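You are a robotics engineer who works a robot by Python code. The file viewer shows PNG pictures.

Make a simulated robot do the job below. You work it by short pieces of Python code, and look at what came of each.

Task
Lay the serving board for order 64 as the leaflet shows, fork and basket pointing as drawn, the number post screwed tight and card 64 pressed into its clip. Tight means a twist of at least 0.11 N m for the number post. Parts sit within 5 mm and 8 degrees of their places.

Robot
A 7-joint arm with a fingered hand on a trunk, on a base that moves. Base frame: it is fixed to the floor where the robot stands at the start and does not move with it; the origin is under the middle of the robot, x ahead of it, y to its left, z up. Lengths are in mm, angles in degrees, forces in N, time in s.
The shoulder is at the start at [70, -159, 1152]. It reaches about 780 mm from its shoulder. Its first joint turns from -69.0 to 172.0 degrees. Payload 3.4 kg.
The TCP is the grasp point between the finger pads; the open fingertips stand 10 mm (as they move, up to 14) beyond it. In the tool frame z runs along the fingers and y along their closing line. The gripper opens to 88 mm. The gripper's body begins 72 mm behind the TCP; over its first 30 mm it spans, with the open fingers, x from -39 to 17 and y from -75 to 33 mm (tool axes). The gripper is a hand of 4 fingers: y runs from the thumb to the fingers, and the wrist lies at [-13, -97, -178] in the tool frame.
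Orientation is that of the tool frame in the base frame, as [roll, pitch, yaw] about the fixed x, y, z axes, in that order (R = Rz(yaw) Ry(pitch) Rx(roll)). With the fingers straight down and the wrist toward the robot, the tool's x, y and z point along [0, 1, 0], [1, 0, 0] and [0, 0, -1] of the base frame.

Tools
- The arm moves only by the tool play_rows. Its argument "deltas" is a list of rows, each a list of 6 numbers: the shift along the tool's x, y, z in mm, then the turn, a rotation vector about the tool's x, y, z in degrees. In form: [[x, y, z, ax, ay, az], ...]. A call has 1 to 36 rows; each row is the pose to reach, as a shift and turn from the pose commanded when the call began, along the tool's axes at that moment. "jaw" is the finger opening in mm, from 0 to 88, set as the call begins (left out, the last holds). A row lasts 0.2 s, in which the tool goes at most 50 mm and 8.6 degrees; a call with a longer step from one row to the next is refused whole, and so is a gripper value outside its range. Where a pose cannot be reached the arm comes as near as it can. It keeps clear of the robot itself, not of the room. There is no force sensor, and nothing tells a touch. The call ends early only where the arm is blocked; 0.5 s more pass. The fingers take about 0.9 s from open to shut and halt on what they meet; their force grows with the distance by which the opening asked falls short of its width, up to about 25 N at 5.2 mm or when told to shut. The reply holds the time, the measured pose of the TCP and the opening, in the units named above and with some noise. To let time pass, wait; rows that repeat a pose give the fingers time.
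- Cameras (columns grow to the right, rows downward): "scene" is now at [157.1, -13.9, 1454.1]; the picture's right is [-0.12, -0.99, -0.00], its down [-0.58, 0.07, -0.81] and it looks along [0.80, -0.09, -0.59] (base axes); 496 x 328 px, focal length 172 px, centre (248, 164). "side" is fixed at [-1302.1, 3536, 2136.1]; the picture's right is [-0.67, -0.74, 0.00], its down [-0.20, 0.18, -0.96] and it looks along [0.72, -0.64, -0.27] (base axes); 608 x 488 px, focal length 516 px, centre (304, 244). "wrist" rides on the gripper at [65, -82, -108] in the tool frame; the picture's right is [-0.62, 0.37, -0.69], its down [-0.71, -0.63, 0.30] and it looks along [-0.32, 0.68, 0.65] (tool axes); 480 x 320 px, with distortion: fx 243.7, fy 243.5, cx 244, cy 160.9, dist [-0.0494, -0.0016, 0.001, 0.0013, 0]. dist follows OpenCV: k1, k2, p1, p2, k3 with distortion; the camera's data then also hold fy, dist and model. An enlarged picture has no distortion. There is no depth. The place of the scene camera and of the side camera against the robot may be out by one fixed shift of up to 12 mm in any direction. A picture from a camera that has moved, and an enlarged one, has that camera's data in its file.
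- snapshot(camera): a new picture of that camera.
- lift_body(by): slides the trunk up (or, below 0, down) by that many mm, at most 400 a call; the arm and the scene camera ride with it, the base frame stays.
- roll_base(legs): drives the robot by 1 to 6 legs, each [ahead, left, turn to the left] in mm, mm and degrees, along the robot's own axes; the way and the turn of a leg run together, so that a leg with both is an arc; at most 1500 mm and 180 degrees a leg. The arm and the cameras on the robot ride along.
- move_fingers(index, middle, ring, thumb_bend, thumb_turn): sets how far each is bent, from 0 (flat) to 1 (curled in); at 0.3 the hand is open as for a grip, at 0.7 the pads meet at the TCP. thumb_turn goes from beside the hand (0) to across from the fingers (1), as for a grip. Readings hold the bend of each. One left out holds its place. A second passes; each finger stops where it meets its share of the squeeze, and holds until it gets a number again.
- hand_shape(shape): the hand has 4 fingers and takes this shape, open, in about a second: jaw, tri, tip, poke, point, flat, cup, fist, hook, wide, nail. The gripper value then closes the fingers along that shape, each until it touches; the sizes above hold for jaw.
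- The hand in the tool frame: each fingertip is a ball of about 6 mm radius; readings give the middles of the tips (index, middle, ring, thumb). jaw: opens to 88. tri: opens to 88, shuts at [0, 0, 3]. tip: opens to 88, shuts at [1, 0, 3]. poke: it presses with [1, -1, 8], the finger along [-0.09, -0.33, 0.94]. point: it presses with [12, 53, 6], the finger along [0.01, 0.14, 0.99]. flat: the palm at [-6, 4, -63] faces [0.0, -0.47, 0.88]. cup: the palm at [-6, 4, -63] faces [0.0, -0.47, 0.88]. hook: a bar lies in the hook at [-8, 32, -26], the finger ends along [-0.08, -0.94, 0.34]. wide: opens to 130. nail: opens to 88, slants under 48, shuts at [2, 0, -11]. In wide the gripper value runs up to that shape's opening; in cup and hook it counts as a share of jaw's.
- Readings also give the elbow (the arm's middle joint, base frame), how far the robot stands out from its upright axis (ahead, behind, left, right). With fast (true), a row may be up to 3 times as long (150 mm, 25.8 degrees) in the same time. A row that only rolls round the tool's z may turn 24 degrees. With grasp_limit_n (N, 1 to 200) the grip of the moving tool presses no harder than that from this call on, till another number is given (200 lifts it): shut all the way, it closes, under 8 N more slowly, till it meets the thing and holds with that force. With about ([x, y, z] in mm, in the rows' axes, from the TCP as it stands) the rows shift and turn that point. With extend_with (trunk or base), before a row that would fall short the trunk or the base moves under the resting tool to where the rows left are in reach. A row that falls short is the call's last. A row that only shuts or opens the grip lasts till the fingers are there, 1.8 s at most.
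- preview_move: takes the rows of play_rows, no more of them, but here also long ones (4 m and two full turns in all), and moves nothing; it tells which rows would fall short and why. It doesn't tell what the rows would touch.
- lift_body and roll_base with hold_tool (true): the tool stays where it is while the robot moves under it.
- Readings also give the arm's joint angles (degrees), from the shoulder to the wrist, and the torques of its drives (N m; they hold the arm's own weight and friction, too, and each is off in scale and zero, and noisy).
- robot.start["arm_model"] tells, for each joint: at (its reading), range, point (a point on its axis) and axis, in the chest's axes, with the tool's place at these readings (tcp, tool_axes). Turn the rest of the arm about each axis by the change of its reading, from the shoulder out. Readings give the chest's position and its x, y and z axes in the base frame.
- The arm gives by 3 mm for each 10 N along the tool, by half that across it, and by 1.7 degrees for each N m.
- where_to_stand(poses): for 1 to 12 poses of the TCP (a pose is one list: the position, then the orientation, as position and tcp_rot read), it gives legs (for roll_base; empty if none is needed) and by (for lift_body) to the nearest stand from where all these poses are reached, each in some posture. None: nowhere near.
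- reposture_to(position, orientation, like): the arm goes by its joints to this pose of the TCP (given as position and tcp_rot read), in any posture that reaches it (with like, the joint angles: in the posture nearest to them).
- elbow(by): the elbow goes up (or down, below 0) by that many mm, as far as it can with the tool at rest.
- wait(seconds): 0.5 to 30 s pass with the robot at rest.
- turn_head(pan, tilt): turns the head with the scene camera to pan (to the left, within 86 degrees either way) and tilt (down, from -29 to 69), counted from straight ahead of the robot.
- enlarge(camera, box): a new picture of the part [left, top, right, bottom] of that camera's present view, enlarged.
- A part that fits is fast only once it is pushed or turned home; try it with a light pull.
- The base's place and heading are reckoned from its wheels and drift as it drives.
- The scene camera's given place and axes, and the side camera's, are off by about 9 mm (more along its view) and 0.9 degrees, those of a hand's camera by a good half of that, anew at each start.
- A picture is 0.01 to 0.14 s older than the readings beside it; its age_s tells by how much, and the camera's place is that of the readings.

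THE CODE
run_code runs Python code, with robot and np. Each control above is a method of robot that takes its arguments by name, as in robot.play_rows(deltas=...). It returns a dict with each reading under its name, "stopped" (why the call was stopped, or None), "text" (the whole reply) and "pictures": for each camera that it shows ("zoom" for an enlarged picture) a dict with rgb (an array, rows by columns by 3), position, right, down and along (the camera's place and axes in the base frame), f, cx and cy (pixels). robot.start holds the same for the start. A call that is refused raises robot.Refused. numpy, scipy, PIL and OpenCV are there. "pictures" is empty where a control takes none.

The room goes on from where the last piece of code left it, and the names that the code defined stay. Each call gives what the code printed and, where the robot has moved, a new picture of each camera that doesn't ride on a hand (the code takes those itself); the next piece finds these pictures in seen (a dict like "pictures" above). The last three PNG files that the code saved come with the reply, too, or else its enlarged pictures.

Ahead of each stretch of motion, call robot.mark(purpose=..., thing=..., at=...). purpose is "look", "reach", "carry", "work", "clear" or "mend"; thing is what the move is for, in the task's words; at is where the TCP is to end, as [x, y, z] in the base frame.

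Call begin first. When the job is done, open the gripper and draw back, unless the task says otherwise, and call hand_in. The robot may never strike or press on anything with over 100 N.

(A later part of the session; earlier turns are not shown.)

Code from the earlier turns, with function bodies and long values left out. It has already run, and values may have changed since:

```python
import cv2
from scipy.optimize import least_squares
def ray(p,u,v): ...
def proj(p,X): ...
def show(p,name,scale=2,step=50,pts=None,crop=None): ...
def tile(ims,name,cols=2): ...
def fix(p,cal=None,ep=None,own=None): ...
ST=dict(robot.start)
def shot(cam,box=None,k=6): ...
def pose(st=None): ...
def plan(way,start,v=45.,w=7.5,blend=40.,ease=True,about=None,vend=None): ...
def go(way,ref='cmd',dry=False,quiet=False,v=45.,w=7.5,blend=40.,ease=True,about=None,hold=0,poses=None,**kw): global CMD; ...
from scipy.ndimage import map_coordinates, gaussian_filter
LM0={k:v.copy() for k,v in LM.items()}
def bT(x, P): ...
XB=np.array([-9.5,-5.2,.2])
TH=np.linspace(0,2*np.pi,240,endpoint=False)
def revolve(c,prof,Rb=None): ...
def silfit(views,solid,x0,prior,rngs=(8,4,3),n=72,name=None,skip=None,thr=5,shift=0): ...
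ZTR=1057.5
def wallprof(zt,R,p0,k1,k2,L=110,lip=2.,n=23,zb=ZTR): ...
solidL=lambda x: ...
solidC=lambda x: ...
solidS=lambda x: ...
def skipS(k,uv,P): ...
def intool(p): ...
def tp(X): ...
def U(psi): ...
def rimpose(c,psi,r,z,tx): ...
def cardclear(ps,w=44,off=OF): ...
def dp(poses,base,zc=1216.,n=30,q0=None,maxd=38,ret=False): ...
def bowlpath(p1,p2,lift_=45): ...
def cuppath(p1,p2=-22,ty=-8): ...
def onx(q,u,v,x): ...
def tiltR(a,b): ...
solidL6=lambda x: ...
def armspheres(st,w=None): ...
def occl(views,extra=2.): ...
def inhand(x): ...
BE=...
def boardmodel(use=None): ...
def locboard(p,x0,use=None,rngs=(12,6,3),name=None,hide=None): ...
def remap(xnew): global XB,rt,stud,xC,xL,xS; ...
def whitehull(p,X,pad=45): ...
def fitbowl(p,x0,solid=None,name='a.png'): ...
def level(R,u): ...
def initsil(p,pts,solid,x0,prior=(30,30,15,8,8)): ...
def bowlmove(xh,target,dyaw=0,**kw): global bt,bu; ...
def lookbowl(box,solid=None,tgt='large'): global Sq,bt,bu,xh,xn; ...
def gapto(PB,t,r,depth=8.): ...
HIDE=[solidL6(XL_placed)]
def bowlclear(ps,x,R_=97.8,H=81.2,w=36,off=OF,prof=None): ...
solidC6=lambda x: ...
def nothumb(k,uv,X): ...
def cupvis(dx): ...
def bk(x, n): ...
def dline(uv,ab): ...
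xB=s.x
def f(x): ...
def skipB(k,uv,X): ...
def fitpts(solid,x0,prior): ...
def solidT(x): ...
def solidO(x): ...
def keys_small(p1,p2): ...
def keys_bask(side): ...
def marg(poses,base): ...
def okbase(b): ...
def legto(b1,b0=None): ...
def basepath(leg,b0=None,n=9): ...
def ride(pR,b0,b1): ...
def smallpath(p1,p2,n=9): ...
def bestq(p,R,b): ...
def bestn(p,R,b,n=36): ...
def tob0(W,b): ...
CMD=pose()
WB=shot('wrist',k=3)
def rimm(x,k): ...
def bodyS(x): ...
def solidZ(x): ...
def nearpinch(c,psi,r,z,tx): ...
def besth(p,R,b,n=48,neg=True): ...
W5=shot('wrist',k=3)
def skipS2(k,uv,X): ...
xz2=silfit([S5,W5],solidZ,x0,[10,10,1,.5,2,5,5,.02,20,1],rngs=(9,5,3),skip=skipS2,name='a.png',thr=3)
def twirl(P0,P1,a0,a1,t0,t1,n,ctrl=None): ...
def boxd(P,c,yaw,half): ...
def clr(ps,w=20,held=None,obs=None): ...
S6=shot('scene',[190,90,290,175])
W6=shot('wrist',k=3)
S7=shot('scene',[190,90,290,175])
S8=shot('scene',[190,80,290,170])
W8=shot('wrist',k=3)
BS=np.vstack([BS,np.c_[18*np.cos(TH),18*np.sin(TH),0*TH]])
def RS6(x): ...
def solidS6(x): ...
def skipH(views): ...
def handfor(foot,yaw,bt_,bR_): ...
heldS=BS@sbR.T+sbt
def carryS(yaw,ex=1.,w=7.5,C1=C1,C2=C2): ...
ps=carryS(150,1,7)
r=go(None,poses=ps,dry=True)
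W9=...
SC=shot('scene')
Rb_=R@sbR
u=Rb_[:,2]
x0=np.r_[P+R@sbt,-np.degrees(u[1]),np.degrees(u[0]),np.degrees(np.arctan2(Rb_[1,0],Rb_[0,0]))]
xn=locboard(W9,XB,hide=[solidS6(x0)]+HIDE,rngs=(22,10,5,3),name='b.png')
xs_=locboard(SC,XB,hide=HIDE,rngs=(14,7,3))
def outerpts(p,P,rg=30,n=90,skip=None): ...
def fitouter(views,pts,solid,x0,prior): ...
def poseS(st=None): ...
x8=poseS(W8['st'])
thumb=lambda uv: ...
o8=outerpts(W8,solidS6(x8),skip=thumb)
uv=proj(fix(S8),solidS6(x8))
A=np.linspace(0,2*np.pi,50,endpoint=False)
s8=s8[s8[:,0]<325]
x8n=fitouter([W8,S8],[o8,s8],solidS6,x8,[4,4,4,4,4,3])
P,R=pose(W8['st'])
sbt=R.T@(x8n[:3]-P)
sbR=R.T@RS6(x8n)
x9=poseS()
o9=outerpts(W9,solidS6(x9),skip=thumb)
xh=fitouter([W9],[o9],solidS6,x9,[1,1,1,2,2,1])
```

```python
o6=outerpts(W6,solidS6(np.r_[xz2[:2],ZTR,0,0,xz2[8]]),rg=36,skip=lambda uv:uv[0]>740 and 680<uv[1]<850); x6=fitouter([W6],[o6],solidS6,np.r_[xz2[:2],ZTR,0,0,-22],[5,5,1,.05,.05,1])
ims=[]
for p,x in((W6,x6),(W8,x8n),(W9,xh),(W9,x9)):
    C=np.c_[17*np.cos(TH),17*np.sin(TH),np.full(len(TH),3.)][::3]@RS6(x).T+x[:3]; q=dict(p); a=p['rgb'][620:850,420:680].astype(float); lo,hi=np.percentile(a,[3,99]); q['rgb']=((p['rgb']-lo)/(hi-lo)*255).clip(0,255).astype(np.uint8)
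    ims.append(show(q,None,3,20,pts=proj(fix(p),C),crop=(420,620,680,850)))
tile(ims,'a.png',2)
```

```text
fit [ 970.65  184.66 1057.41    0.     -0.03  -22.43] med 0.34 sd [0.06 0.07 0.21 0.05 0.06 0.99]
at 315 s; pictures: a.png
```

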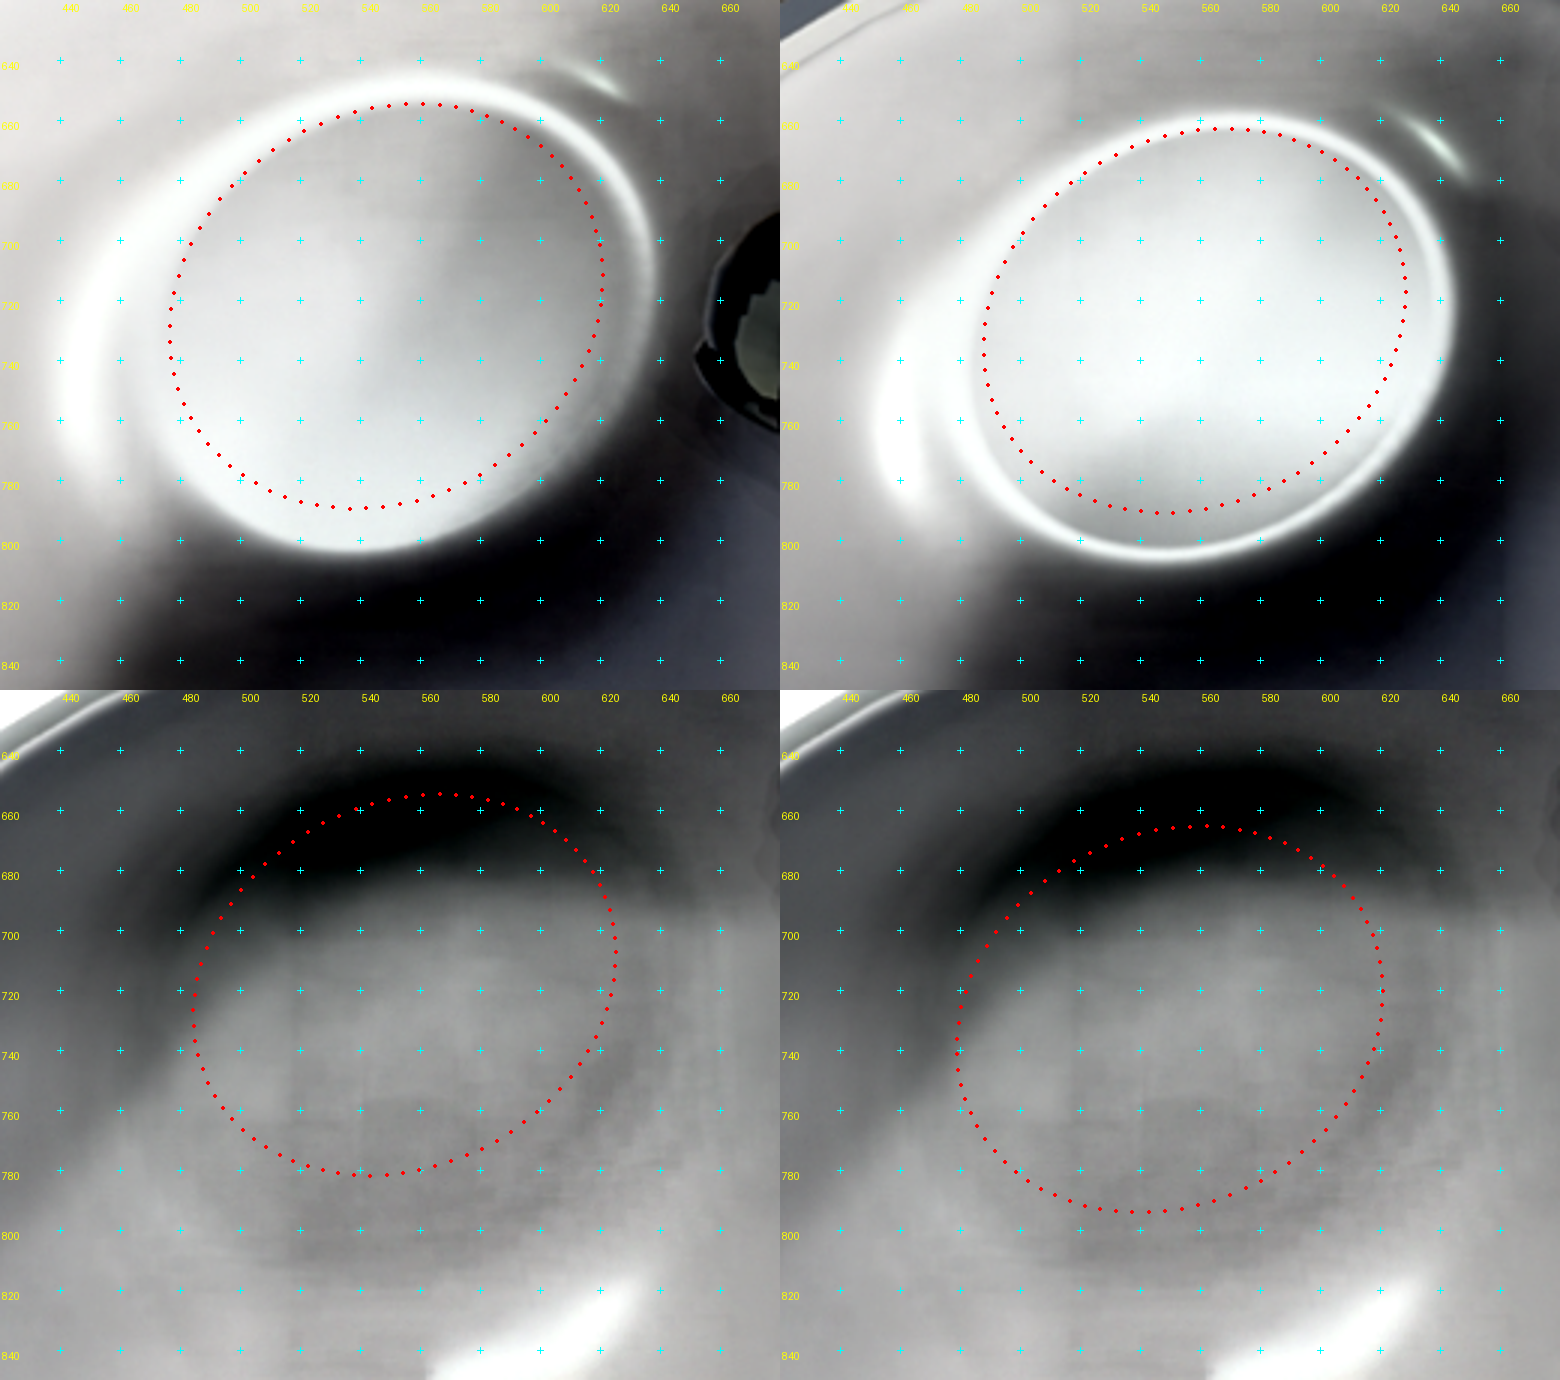

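```python
def camT(p): q=fix(p); return q['position'],np.c_[q['right'],q['down'],q['along']]
def x_of(P,Rb_):
    u=Rb_[:,2]; a,b=-np.degrees(np.arcsin(u[1])),np.degrees(np.arcsin(u[0])); M=tiltR(a,b).T@Rb_; return np.r_[P,a,b,np.degrees(np.arctan2(M[1,0],M[0,0]))]
def transfer(x,p0,p1):
    o0,R0_=camT(p0); o1,R1=camT(p1); M=R1@R0_.T; return x_of(o1+M@(x[:3]-o0),M@RS6(x))
x9=transfer(x8n,W8,W9); print(x9); xh=fitouter([W9],[o9],solidS6,x9,[.5,.5,.5,.7,.7,1])
t=bT(xn,LM0['small'])[0]; print('recess',t,'off',xh[:3]-t, camT(W9)[0]-(pose()[0]+pose()[1]@(pose(W8['st'])[1].T@(camT(W8)[0]-pose(W8['st'])[0]))))
P,R=pose(); sbt=R.T@(xh[:3]-P); sbR=R.T@RS6(xh); OFm=P-CMD[0]; dRm=R@CMD[1].T
def cmdfor(foot,yaw): p,R=handfor(foot,yaw,sbt,sbR); return p-OFm,dRm.T@R
way=[cmdfor([t[0],t[1],1082],168),cmdfor([t[0],t[1],1070.5],168)]
ps=plan(way,CMD,10,5,6,about=sbt); print(len(ps),clr(ps,8,BS@sbR.T+sbt)); go(None,poses=ps+[cmdfor([t[0],t[1],1060],168)],dry=True)
```

```text
[ 538.72 -449.89 1099.97   -1.76    0.45  151.78]
fit [ 537.88 -448.92 1099.52   -1.62    2.24  152.1 ] med 0.57 sd [0.27 0.59 0.19 0.59 0.41 1.06]
recess [ 540.98 -455.04 1070.75] off [-3.1   6.12 28.77] [ 1.95  0.47 -0.06]
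8 {'c46': (459, 7, 515, 6), 'bask': (539, 7, 609, 7), 'c64': (43, 0, 103, 5), 'post': (88, 0, 106, 6), 'cup': (66, 0, 36, 0), 'tray': (169, 7, 217, 7), 'large': (111, 0, 42, 0)}
9 rows; every row is in reach
fingertips at the last pose, as now bent (base frame): [[547.0, -407.0, 1095.0], [561.0, -411.0, 1096.0], [580.0, -388.0, 1148.0], [551.0, -417.0, 1103.0]]
at 315 s; pictures: scene, side
```

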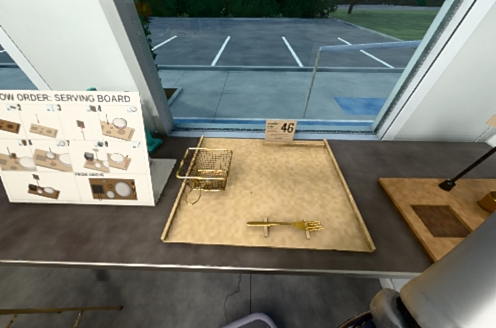

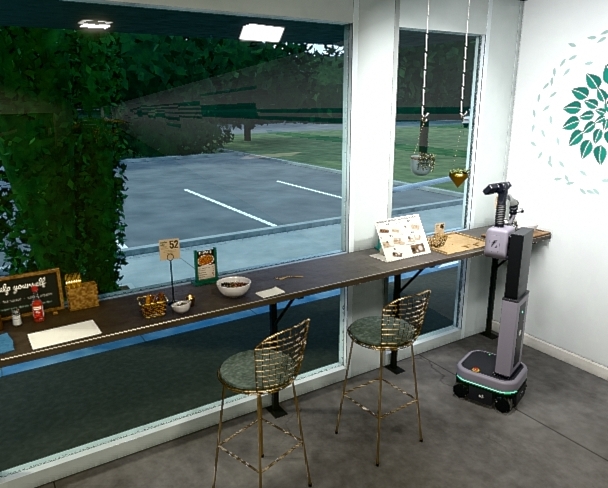

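```python
robot.mark(purpose='carry',thing='small bowl',at=[float(v) for v in cmdfor([t[0],t[1],1062],168)[0]])
go(None,poses=ps); W10=shot('wrist',k=3)
x10=transfer(xh,W9,W10); o10=outerpts(W10,solidS6(x10),skip=thumb); xh2=fitouter([W10],[o10],solidS6,x10,[.5,.5,.5,.7,.7,1])
xn2=locboard(W10,xn,hide=[solidS6(xh2)*1.0+[0,2,2]]+HIDE,rngs=(14,6,3),name='b.png'); t=bT(xn2,LM0['small'])[0]; print(x10,t,'off',xh2[:3]-t)
```

```text
{'time': 317.2, 'position': [565.0, -363.3, 1150.8], 'tcp_rot': [-144.2, 3.3, 160.4], 'width': 0.0, 'bend': [0.68, 0.71, 1.0, 0.67, 1.0], 'fingertips': [[7.2, 3.0, 5.1], [-8.5, 3.6, 3.7], [-21.2, -3.8, -54.6], [0.4, -8.0, 1.7]], 'joint angles': [161.0, 25.9, -85.4, 86.7, 22.3, -66.8, -155.3], 'joint torques': [1.99, -13.71, -0.86, -3.84, -0.01, 0.16, -0.02], 'elbow': [534.5, -60.9, 1443.4], 'chest position': [332.5, 213.7, 1216.4], 'robot x, y, heading': [334.7, 216.6, 9.8]}
meas-cmd [-0.04  0.56  0.26] [0.02 0.11 0.04]
fit [ 550.65 -408.   1110.71    1.17   -0.2   169.09] med 0.31 sd [0.28 0.51 0.15 0.55 0.37 1.58]
fit [-11.    -8.53   0.07] sd [0.48 0.12 0.14] n [16] med 0.17
[ 551.74 -409.47 1110.72    0.3     0.06  168.05] [ 538.95 -454.36 1070.75] off [11.7  46.36 39.96]
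at 317 s; pictures: scene, side, b.png
```

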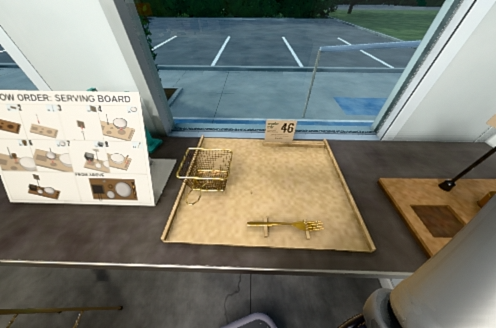

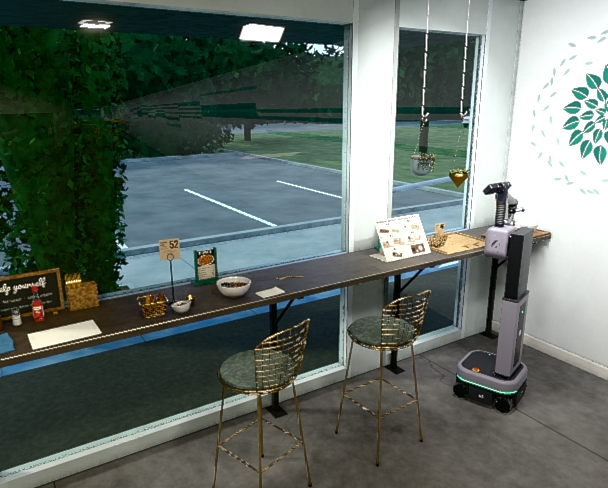

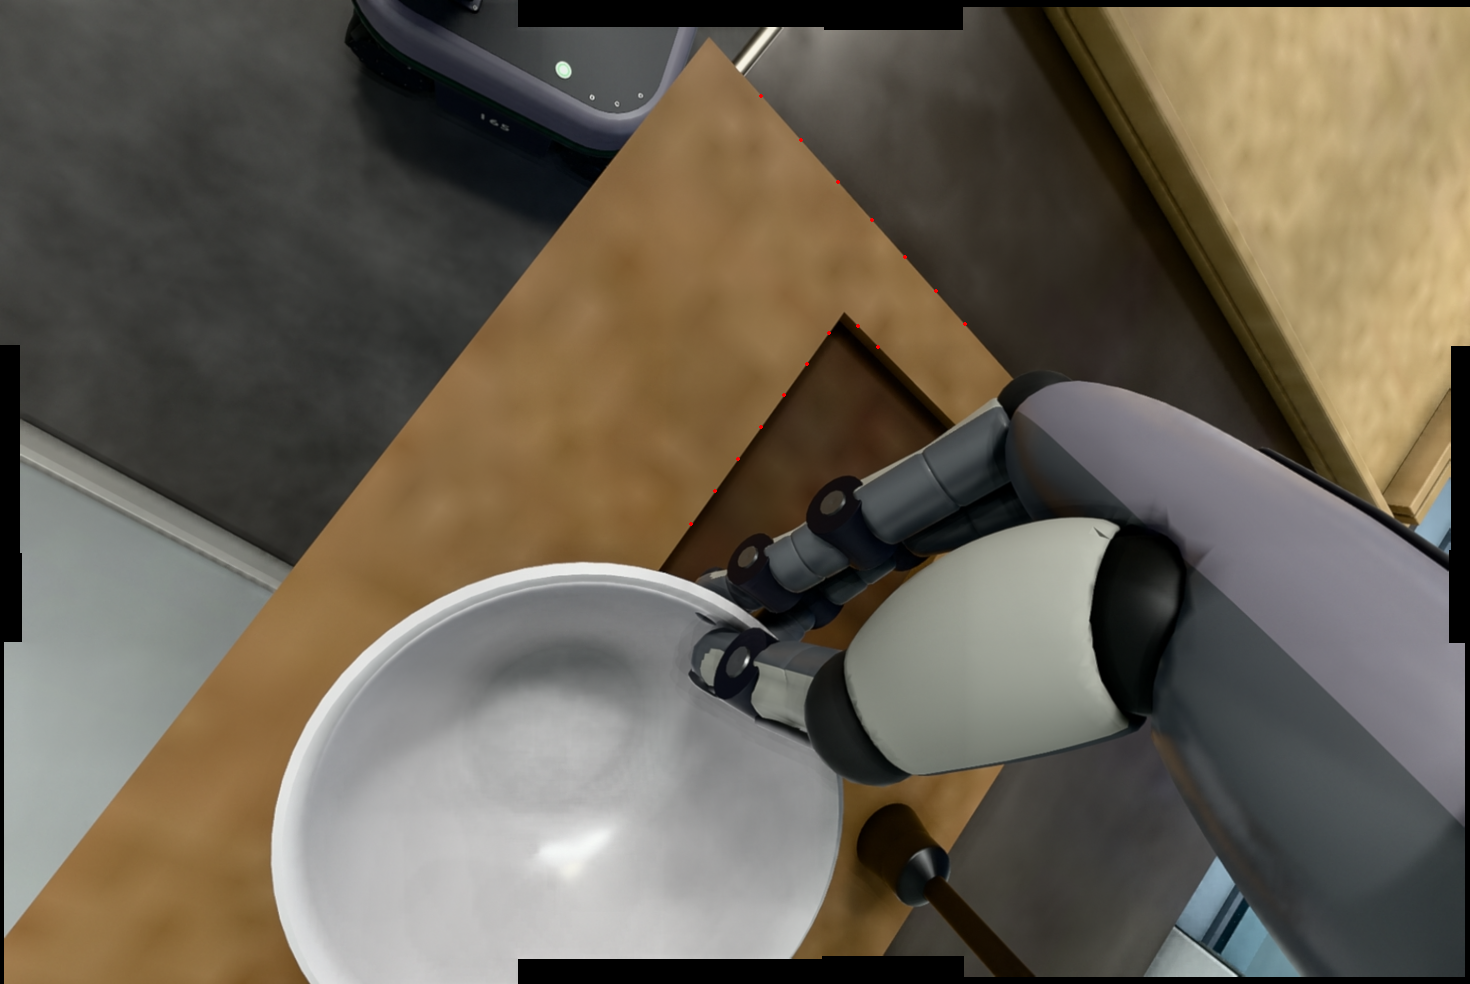

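```python
print(BE)
BE0=list(BE); BE=BE0+[e for e in [('bFL','bFR',24),('bBL','bBR',24)] if not any(set(e[:2])==set(b[:2]) for b in BE0)]
def grow(P,k=1.08): c=P.mean(0); return c+(P-c)*k
xn=locboard(W9,xn,hide=[grow(solidS6(xh))]+HIDE,rngs=(8,4,3)); xn2=locboard(W10,xn,hide=[grow(solidS6(xh2))]+HIDE,rngs=(8,4,3),name='b.png')
print(bT(xn,LM0['small'])[0],bT(xn2,LM0['small'])[0])
```

```text
[('bFL', 'bBL', 14), ('bBL', 'bBR', 24), ('rBL', 'rBR', 8), ('rBR', 'rFR', 8), ('rFR', 'rFL', 8), ('rFL', 'rBL', 8), ('sBR', 'sFR', 10), ('sFL', 'sBL', 10), ('sBL', 'sBR', 3), ('sFL', 'sFR', 3)]
fit [-8.16 -9.62  0.19] sd [0.08 0.09 0.03] n [40] med 0.3
fit [-10.63  -8.47   0.17] sd [0.07 0.11 0.03] n [29] med 0.07
[ 541.68 -455.58 1070.75] [ 539.22 -454.42 1070.75]
at 317 s; pictures: b.png
```

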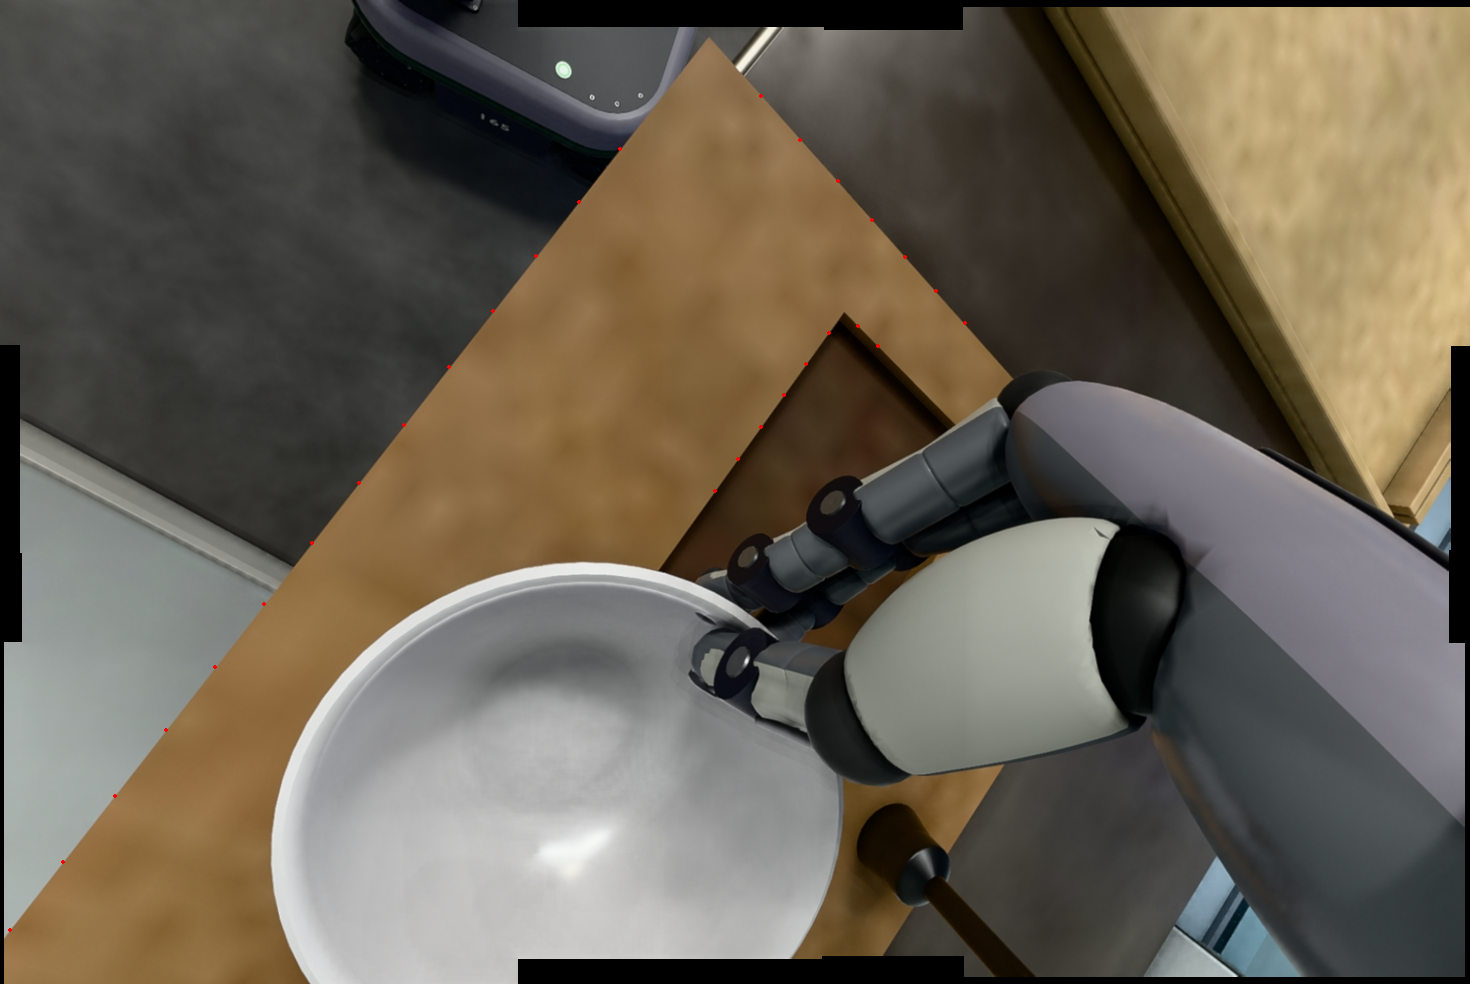

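```python
t=bT(xn2,LM0['small'])[0]; P,R=pose(); sbt=R.T@(xh2[:3]-P); sbR=R.T@RS6(xh2); OFm=P-CMD[0]; dRm=R@CMD[1].T
way=[cmdfor([t[0]+1,t[1]+3,1088],169),cmdfor([t[0],t[1],1068.5],169)]
ps=plan(way,CMD,14,5,10); print([(p+OFm+dRm@R@sbt).round() for p,R in ps]); r=go(None,poses=ps,dry=True)
if 'every row' in r['text']:
    go(None,poses=ps); W11=shot('wrist',k=3)
    x11=transfer(xh2,W10,W11); o11=outerpts(W11,solidS6(x11),skip=thumb); xh3=fitouter([W11],[o11],solidS6,x11,[.5,.5,.5,.7,.7,1])
    xn3=locboard(W11,xn2,hide=[grow(solidS6(xh3))]+HIDE,rngs=(14,6,3),name='b.png'); t=bT(xn3,LM0['small'])[0]; print(x11,t,'off',xh3[:3]-t)
```

```text
[array([ 550., -413., 1108.]), array([ 547., -423., 1103.]), array([ 544., -434., 1097.]), array([ 542., -444., 1092.]), array([ 540., -451., 1084.]), array([ 539., -454., 1073.]), array([ 539., -454., 1068.])]
7 rows; every row is in reach
fingertips at the last pose, as now bent (base frame): [[548.0, -408.0, 1103.0], [563.0, -412.0, 1104.0], [581.0, -388.0, 1156.0], [552.0, -417.0, 1111.0]]
{'time': 319.1, 'position': [555.4, -409.2, 1107.0], 'tcp_rot': [-143.1, 3.4, 160.4], 'width': 0.0, 'bend': [0.69, 0.71, 1.0, 0.67, 1.0], 'fingertips': [[6.9, 1.6, 2.8], [-8.5, 3.6, 3.7], [-21.2, -3.8, -54.6], [-1.3, -9.2, 2.2]], 'joint angles': [161.4, 36.9, -85.5, 78.4, 21.1, -63.1, -156.2], 'joint torques': [1.7, -15.33, -0.79, -3.81, -0.03, 0.18, -0.09], 'elbow': [528.7, -103.0, 1411.4], 'chest position': [332.4, 213.4, 1216.4], 'robot x, y, heading': [334.7, 216.6, 9.8]}
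meas-cmd [ 1.57  0.29 -0.36] [0.12 0.18 0.07]
fit [ 540.5  -453.5  1068.31    2.9     2.59  170.02] med 0.51 sd [0.3  0.52 0.19 0.6  0.39 1.62]
fit [-10.34  -8.9    0.13] sd [0.07 0.11 0.03] n [30] med 0.37
[ 539.62 -453.87 1068.93   -0.08    0.06  168.97] [ 539.55 -454.81 1070.75] off [ 0.96  1.31 -2.44]
at 319 s; pictures: scene, side, b.png
```

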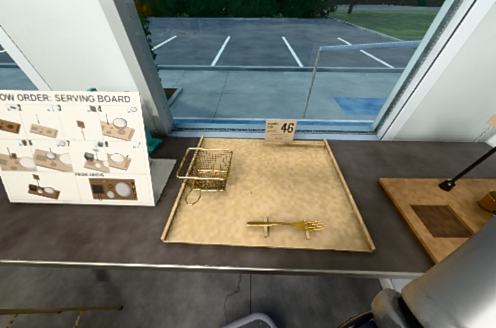

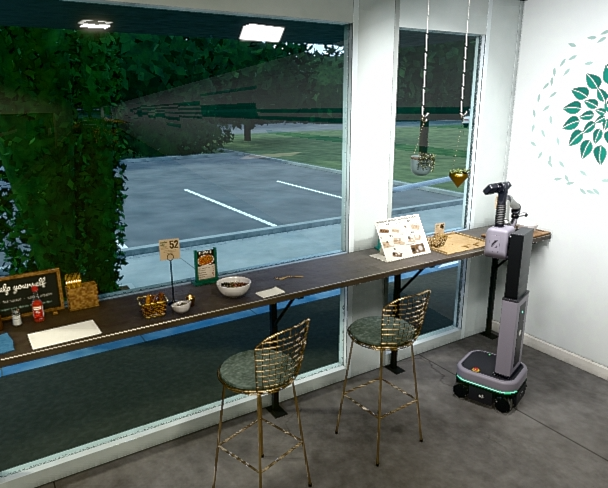

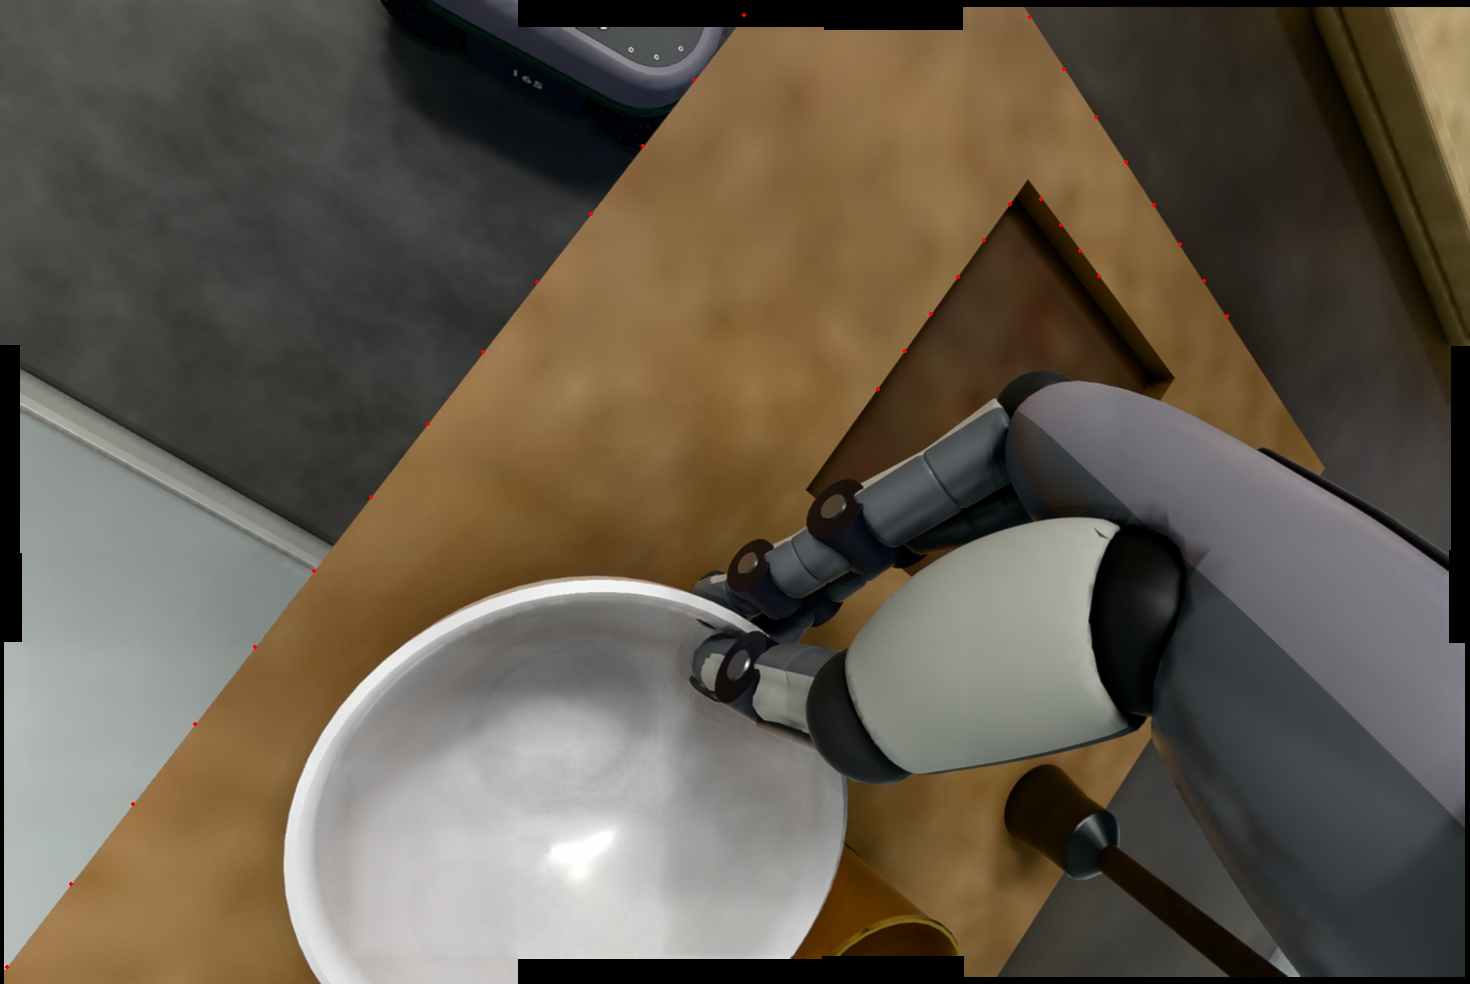

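```python
go([(CMD[0]+[-1,-1,-7],CMD[1])],v=3); W12=shot('wrist',k=3)
x12=transfer(xh3,W11,W12); o12=outerpts(W12,solidS6(x12),skip=thumb); xh4=fitouter([W12],[o12],solidS6,x12,[1,1,1,2,2,1])
xn4=locboard(W12,xn3,hide=[grow(solidS6(xh4))]+HIDE,rngs=(14,6,3),name='b.png'); t=bT(xn4,LM0['small'])[0]; print(x12,t,'off',xh4[:3]-t)
```

```text
{'time': 320.1, 'position': [554.0, -409.5, 1100.7], 'tcp_rot': [-143.0, 3.5, 160.4], 'width': 0.0, 'bend': [0.68, 0.71, 1.0, 0.68, 1.0], 'fingertips': [[8.3, 1.5, 3.2], [-6.9, 3.8, 3.0], [-21.2, -3.8, -54.6], [0.4, -8.0, 2.2]], 'joint angles': [161.5, 37.7, -85.3, 78.6, 21.0, -62.0, -156.4], 'joint torques': [1.55, -15.02, -0.66, -3.67, -0.02, 0.18, -0.1], 'elbow': [527.0, -107.3, 1408.4], 'chest position': [332.4, 213.6, 1216.4], 'robot x, y, heading': [334.7, 216.6, 9.8]}
meas-cmd [1.17 0.99 0.34] [-0.01  0.12  0.06]
fit [ 540.1  -454.9  1062.91    1.59    2.25  170.58] med 0.24 sd [0.26 0.49 0.15 0.54 0.33 1.09]
fit [-9.08 -8.15  0.2 ] sd [0.07 0.1  0.04] n [26] med 0.32
[ 540.26 -454.88 1061.67    2.92    2.6   170.16] [ 540.74 -454.12 1070.75] off [-0.64 -0.77 -7.84]
at 320 s; pictures: scene, side, b.png
```

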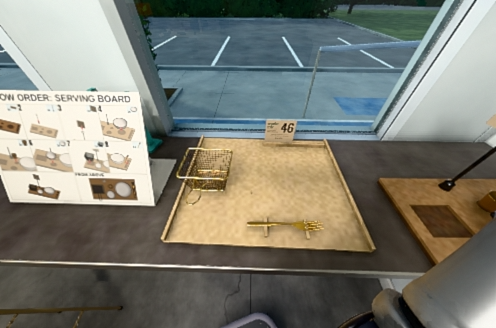

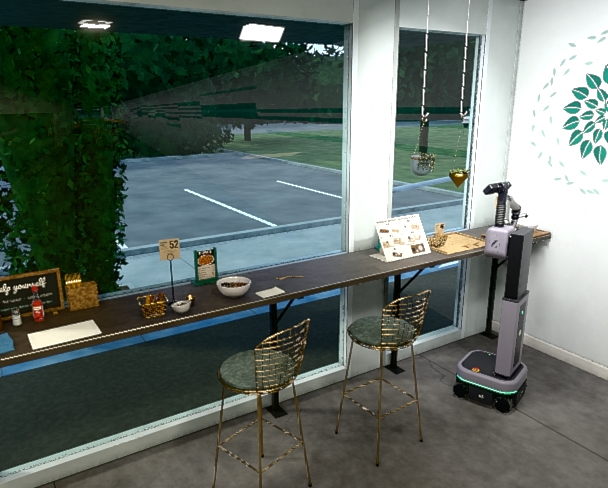

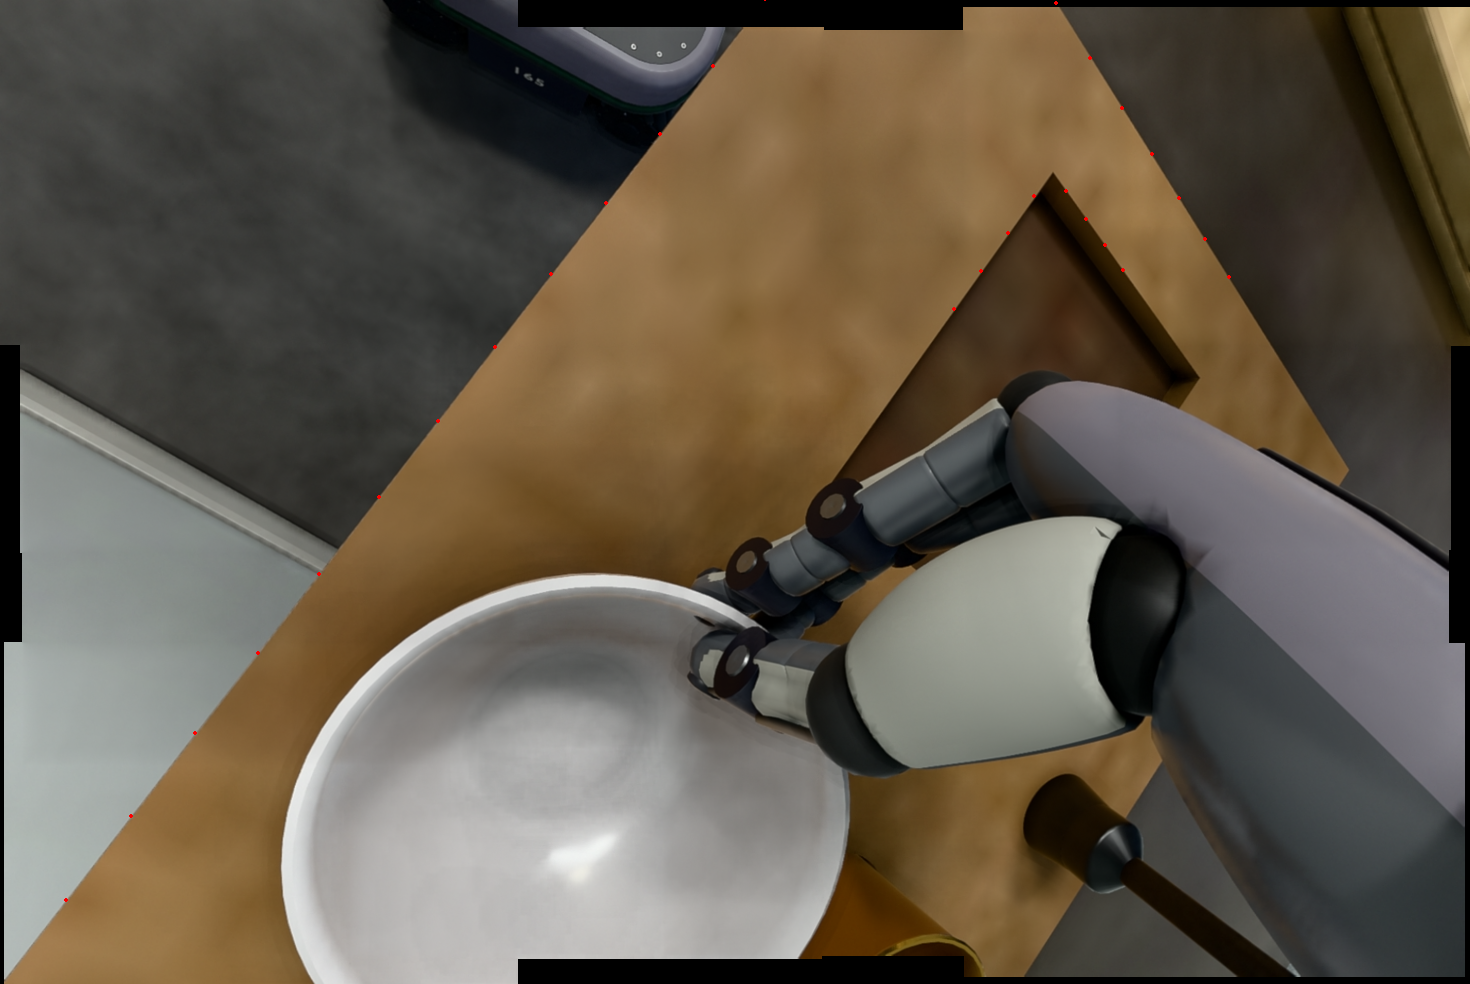

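```python
def bkpts(x,n=12): return np.vstack([np.linspace(*bk(x,a+b),n) for a in 'rb' for b in 'FNLR'])
xB1=xB+np.r_[-2,3,np.zeros(6)]
show(SC,'a.png',4,20,pts=proj(fix(SC),bkpts(xB1)),crop=(1030,860,1420,1250))
tile([show(W5,None,1.5,50,pts=proj(fix(W5),bkpts(xB1,24)),crop=(0,0,600,620)),show(WB,None,2.3,50,pts=proj(fix(WB),bkpts(xB1,24)),crop=(370,0,780,330))],'b.png',2)
```

```text
at 320 s; pictures: a.png, b.png
```

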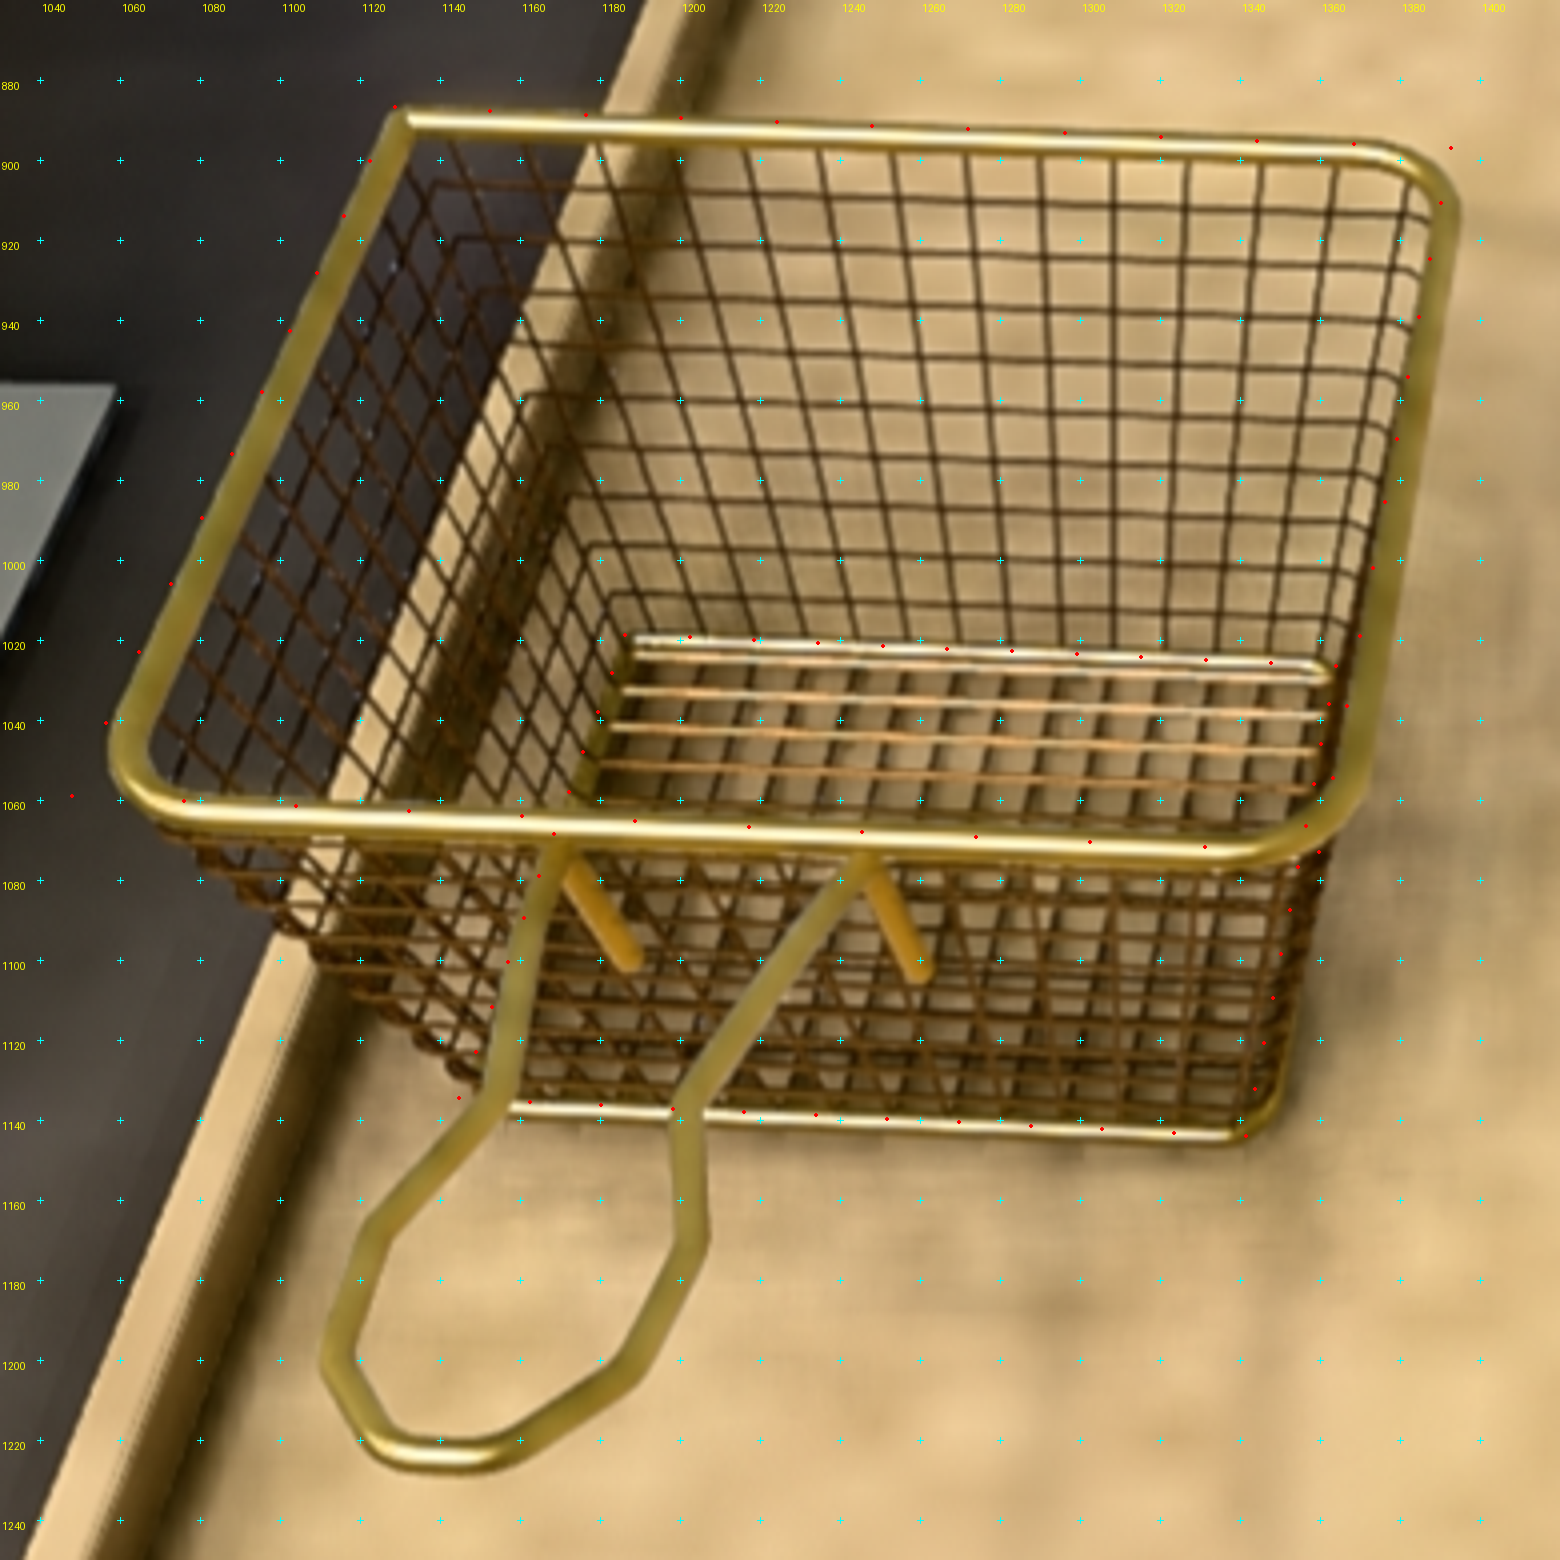

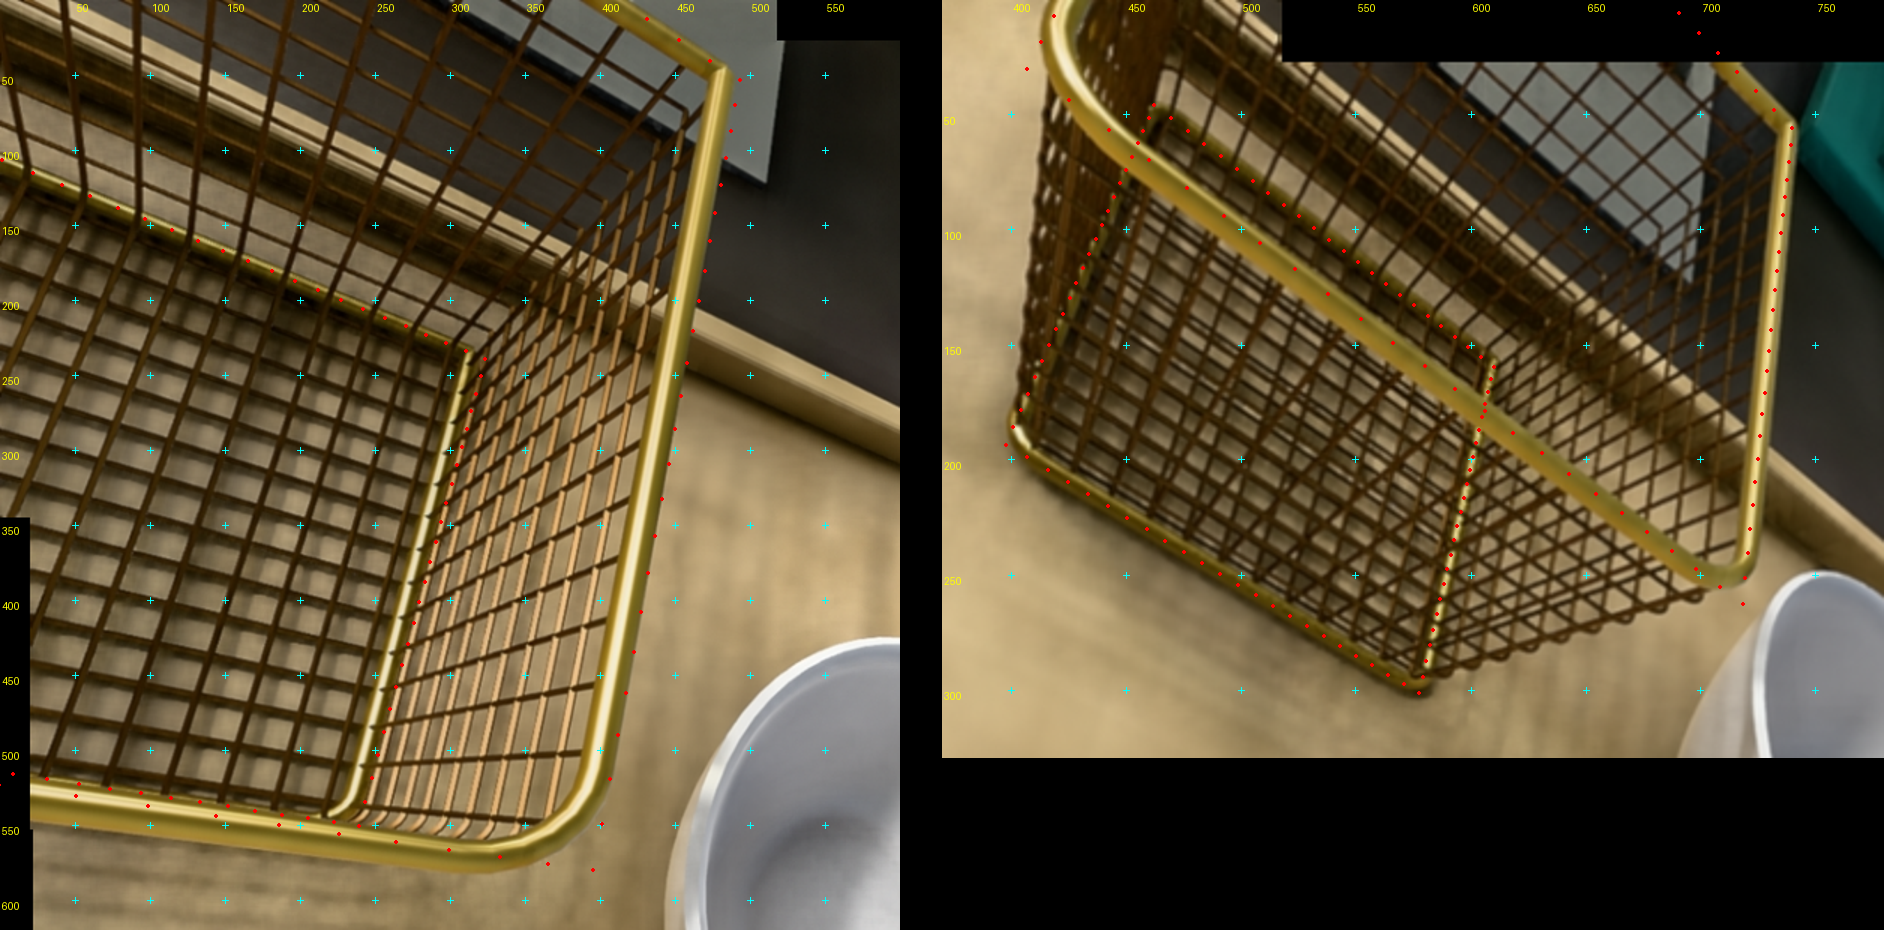

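```python
obsB=[(SC,{k:np.array(v)/4+[1030,860] for k,v in dict(rF=[(410,121),(1350,153)],rN=[(200,812),(1220,856)],rL=[(390,140),(135,715)],rR=[(1443,230),(1352,765)],bF=[(640,641),(1300,665)],bN=[(515,1109),(1220,1137)],bL=[(622,660),(585,785)]).items()}),
(W5,{k:np.array(v)/1.5 for k,v in dict(rF=[(717,90),(597,760)],rL=[(620,10),(712,66)],rR=[(40,803),(450,852)],bF=[(465,365),(357,785)],bL=[(40,177),(440,337)]).items()}),
(WB,{k:(np.array(v)-[942,0])/2.3+[370,0] for k,v in dict(rF=[(1785,150),(1746,540)],rR=[(1130,140),(1690,562)],bF=[(1492,375),(1427,665)],bR=[(1050,477),(1400,680)],bL=[(1180,122),(1480,350)]).items()})]
def fB(y):
    r=[]
    for k,(p,o) in enumerate(obsB):
        q=fix(p); q['position']=q['position']+y[8+3*k:11+3*k]
        for n,uv in o.items(): r+=list(dline(uv,proj(q,bk(y[:8],n))))
    return np.r_[r,y[8:]/1.0]
s=least_squares(fB,np.r_[xB1,np.zeros(9)]); xB2=s.x[:8]; print(xB2,s.x[8:],np.abs(s.fun).max())
P,R=pose(W10['st']); q=fix(W10)
def ontool(uv,x): o,d=ray(q,*uv); o=R.T@(o-P); d=R.T@d; return o+d*(x-o[0])/d[0]
print('thumb IP',ontool((737,660),8),'MCP',ontool((845,715),5),'index DIP',ontool((748,557),13),'PIP',ontool((834,503),14))
```

```text
[ 853.33  268.43  -10.74 1138.18  117.91  137.92   80.62  102.64] [-0.25  0.65  0.05  1.09  0.1  -0.73 -0.84 -0.76 -0.83] 2.1006311353174523
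thumb IP [  8.   -17.95 -16.25] MCP [  5.   -29.81 -42.12] index DIP [ 13.     4.63 -11.39] PIP [ 14.    10.76 -31.98]
at 320 s; pictures: none, as the robot has not moved
```

```python
for p,pts in((S6,{'ringDIP':(675,697),'ringPIP':(724,770),'ringtip':(698,650),'thIP':(594,630)}),(S7,{'ringDIP':(671,675),'ringPIP':(706,750)}),(S8,{'ringDIP':(730,641),'ringPIP':(764,723),'thIP':(682,636)})):
    P,R=pose(p['st']); q=fix(p); print({k:ontool(np.array(v)/2,-8 if k=='thIP' else -21.4 if k=='ringtip' else -28).round(1) for k,v in pts.items()})
TXB=33; pb,Rb=rimpose(xB2,xB2[2],53,1114,TXB); print(pb, 'rim in tool',Rb.T@(bk(xB2,'rF').mean(0)-pb))
```

```text
{'ringDIP': array([-28. ,  -3.6, -34.8]), 'ringPIP': array([-28. ,  20.4, -25. ]), 'ringtip': array([-21.4,  -7.2, -47.3]), 'thIP': array([ -8. , -30. , -15.5])}
{'ringDIP': array([-28. ,  -8.3, -40.7]), 'ringPIP': array([-28. ,  13.1, -27. ])}
{'ringDIP': array([-28. ,  -9. , -41.6]), 'ringPIP': array([-28.,  12., -28.]), 'thIP': array([ -8. , -17.1, -15.8])}
[ 907.    258.25 1116.52] rim in tool [ -0.    -8.17 -20.52]
at 320 s; pictures: none, as the robot has not moved
```

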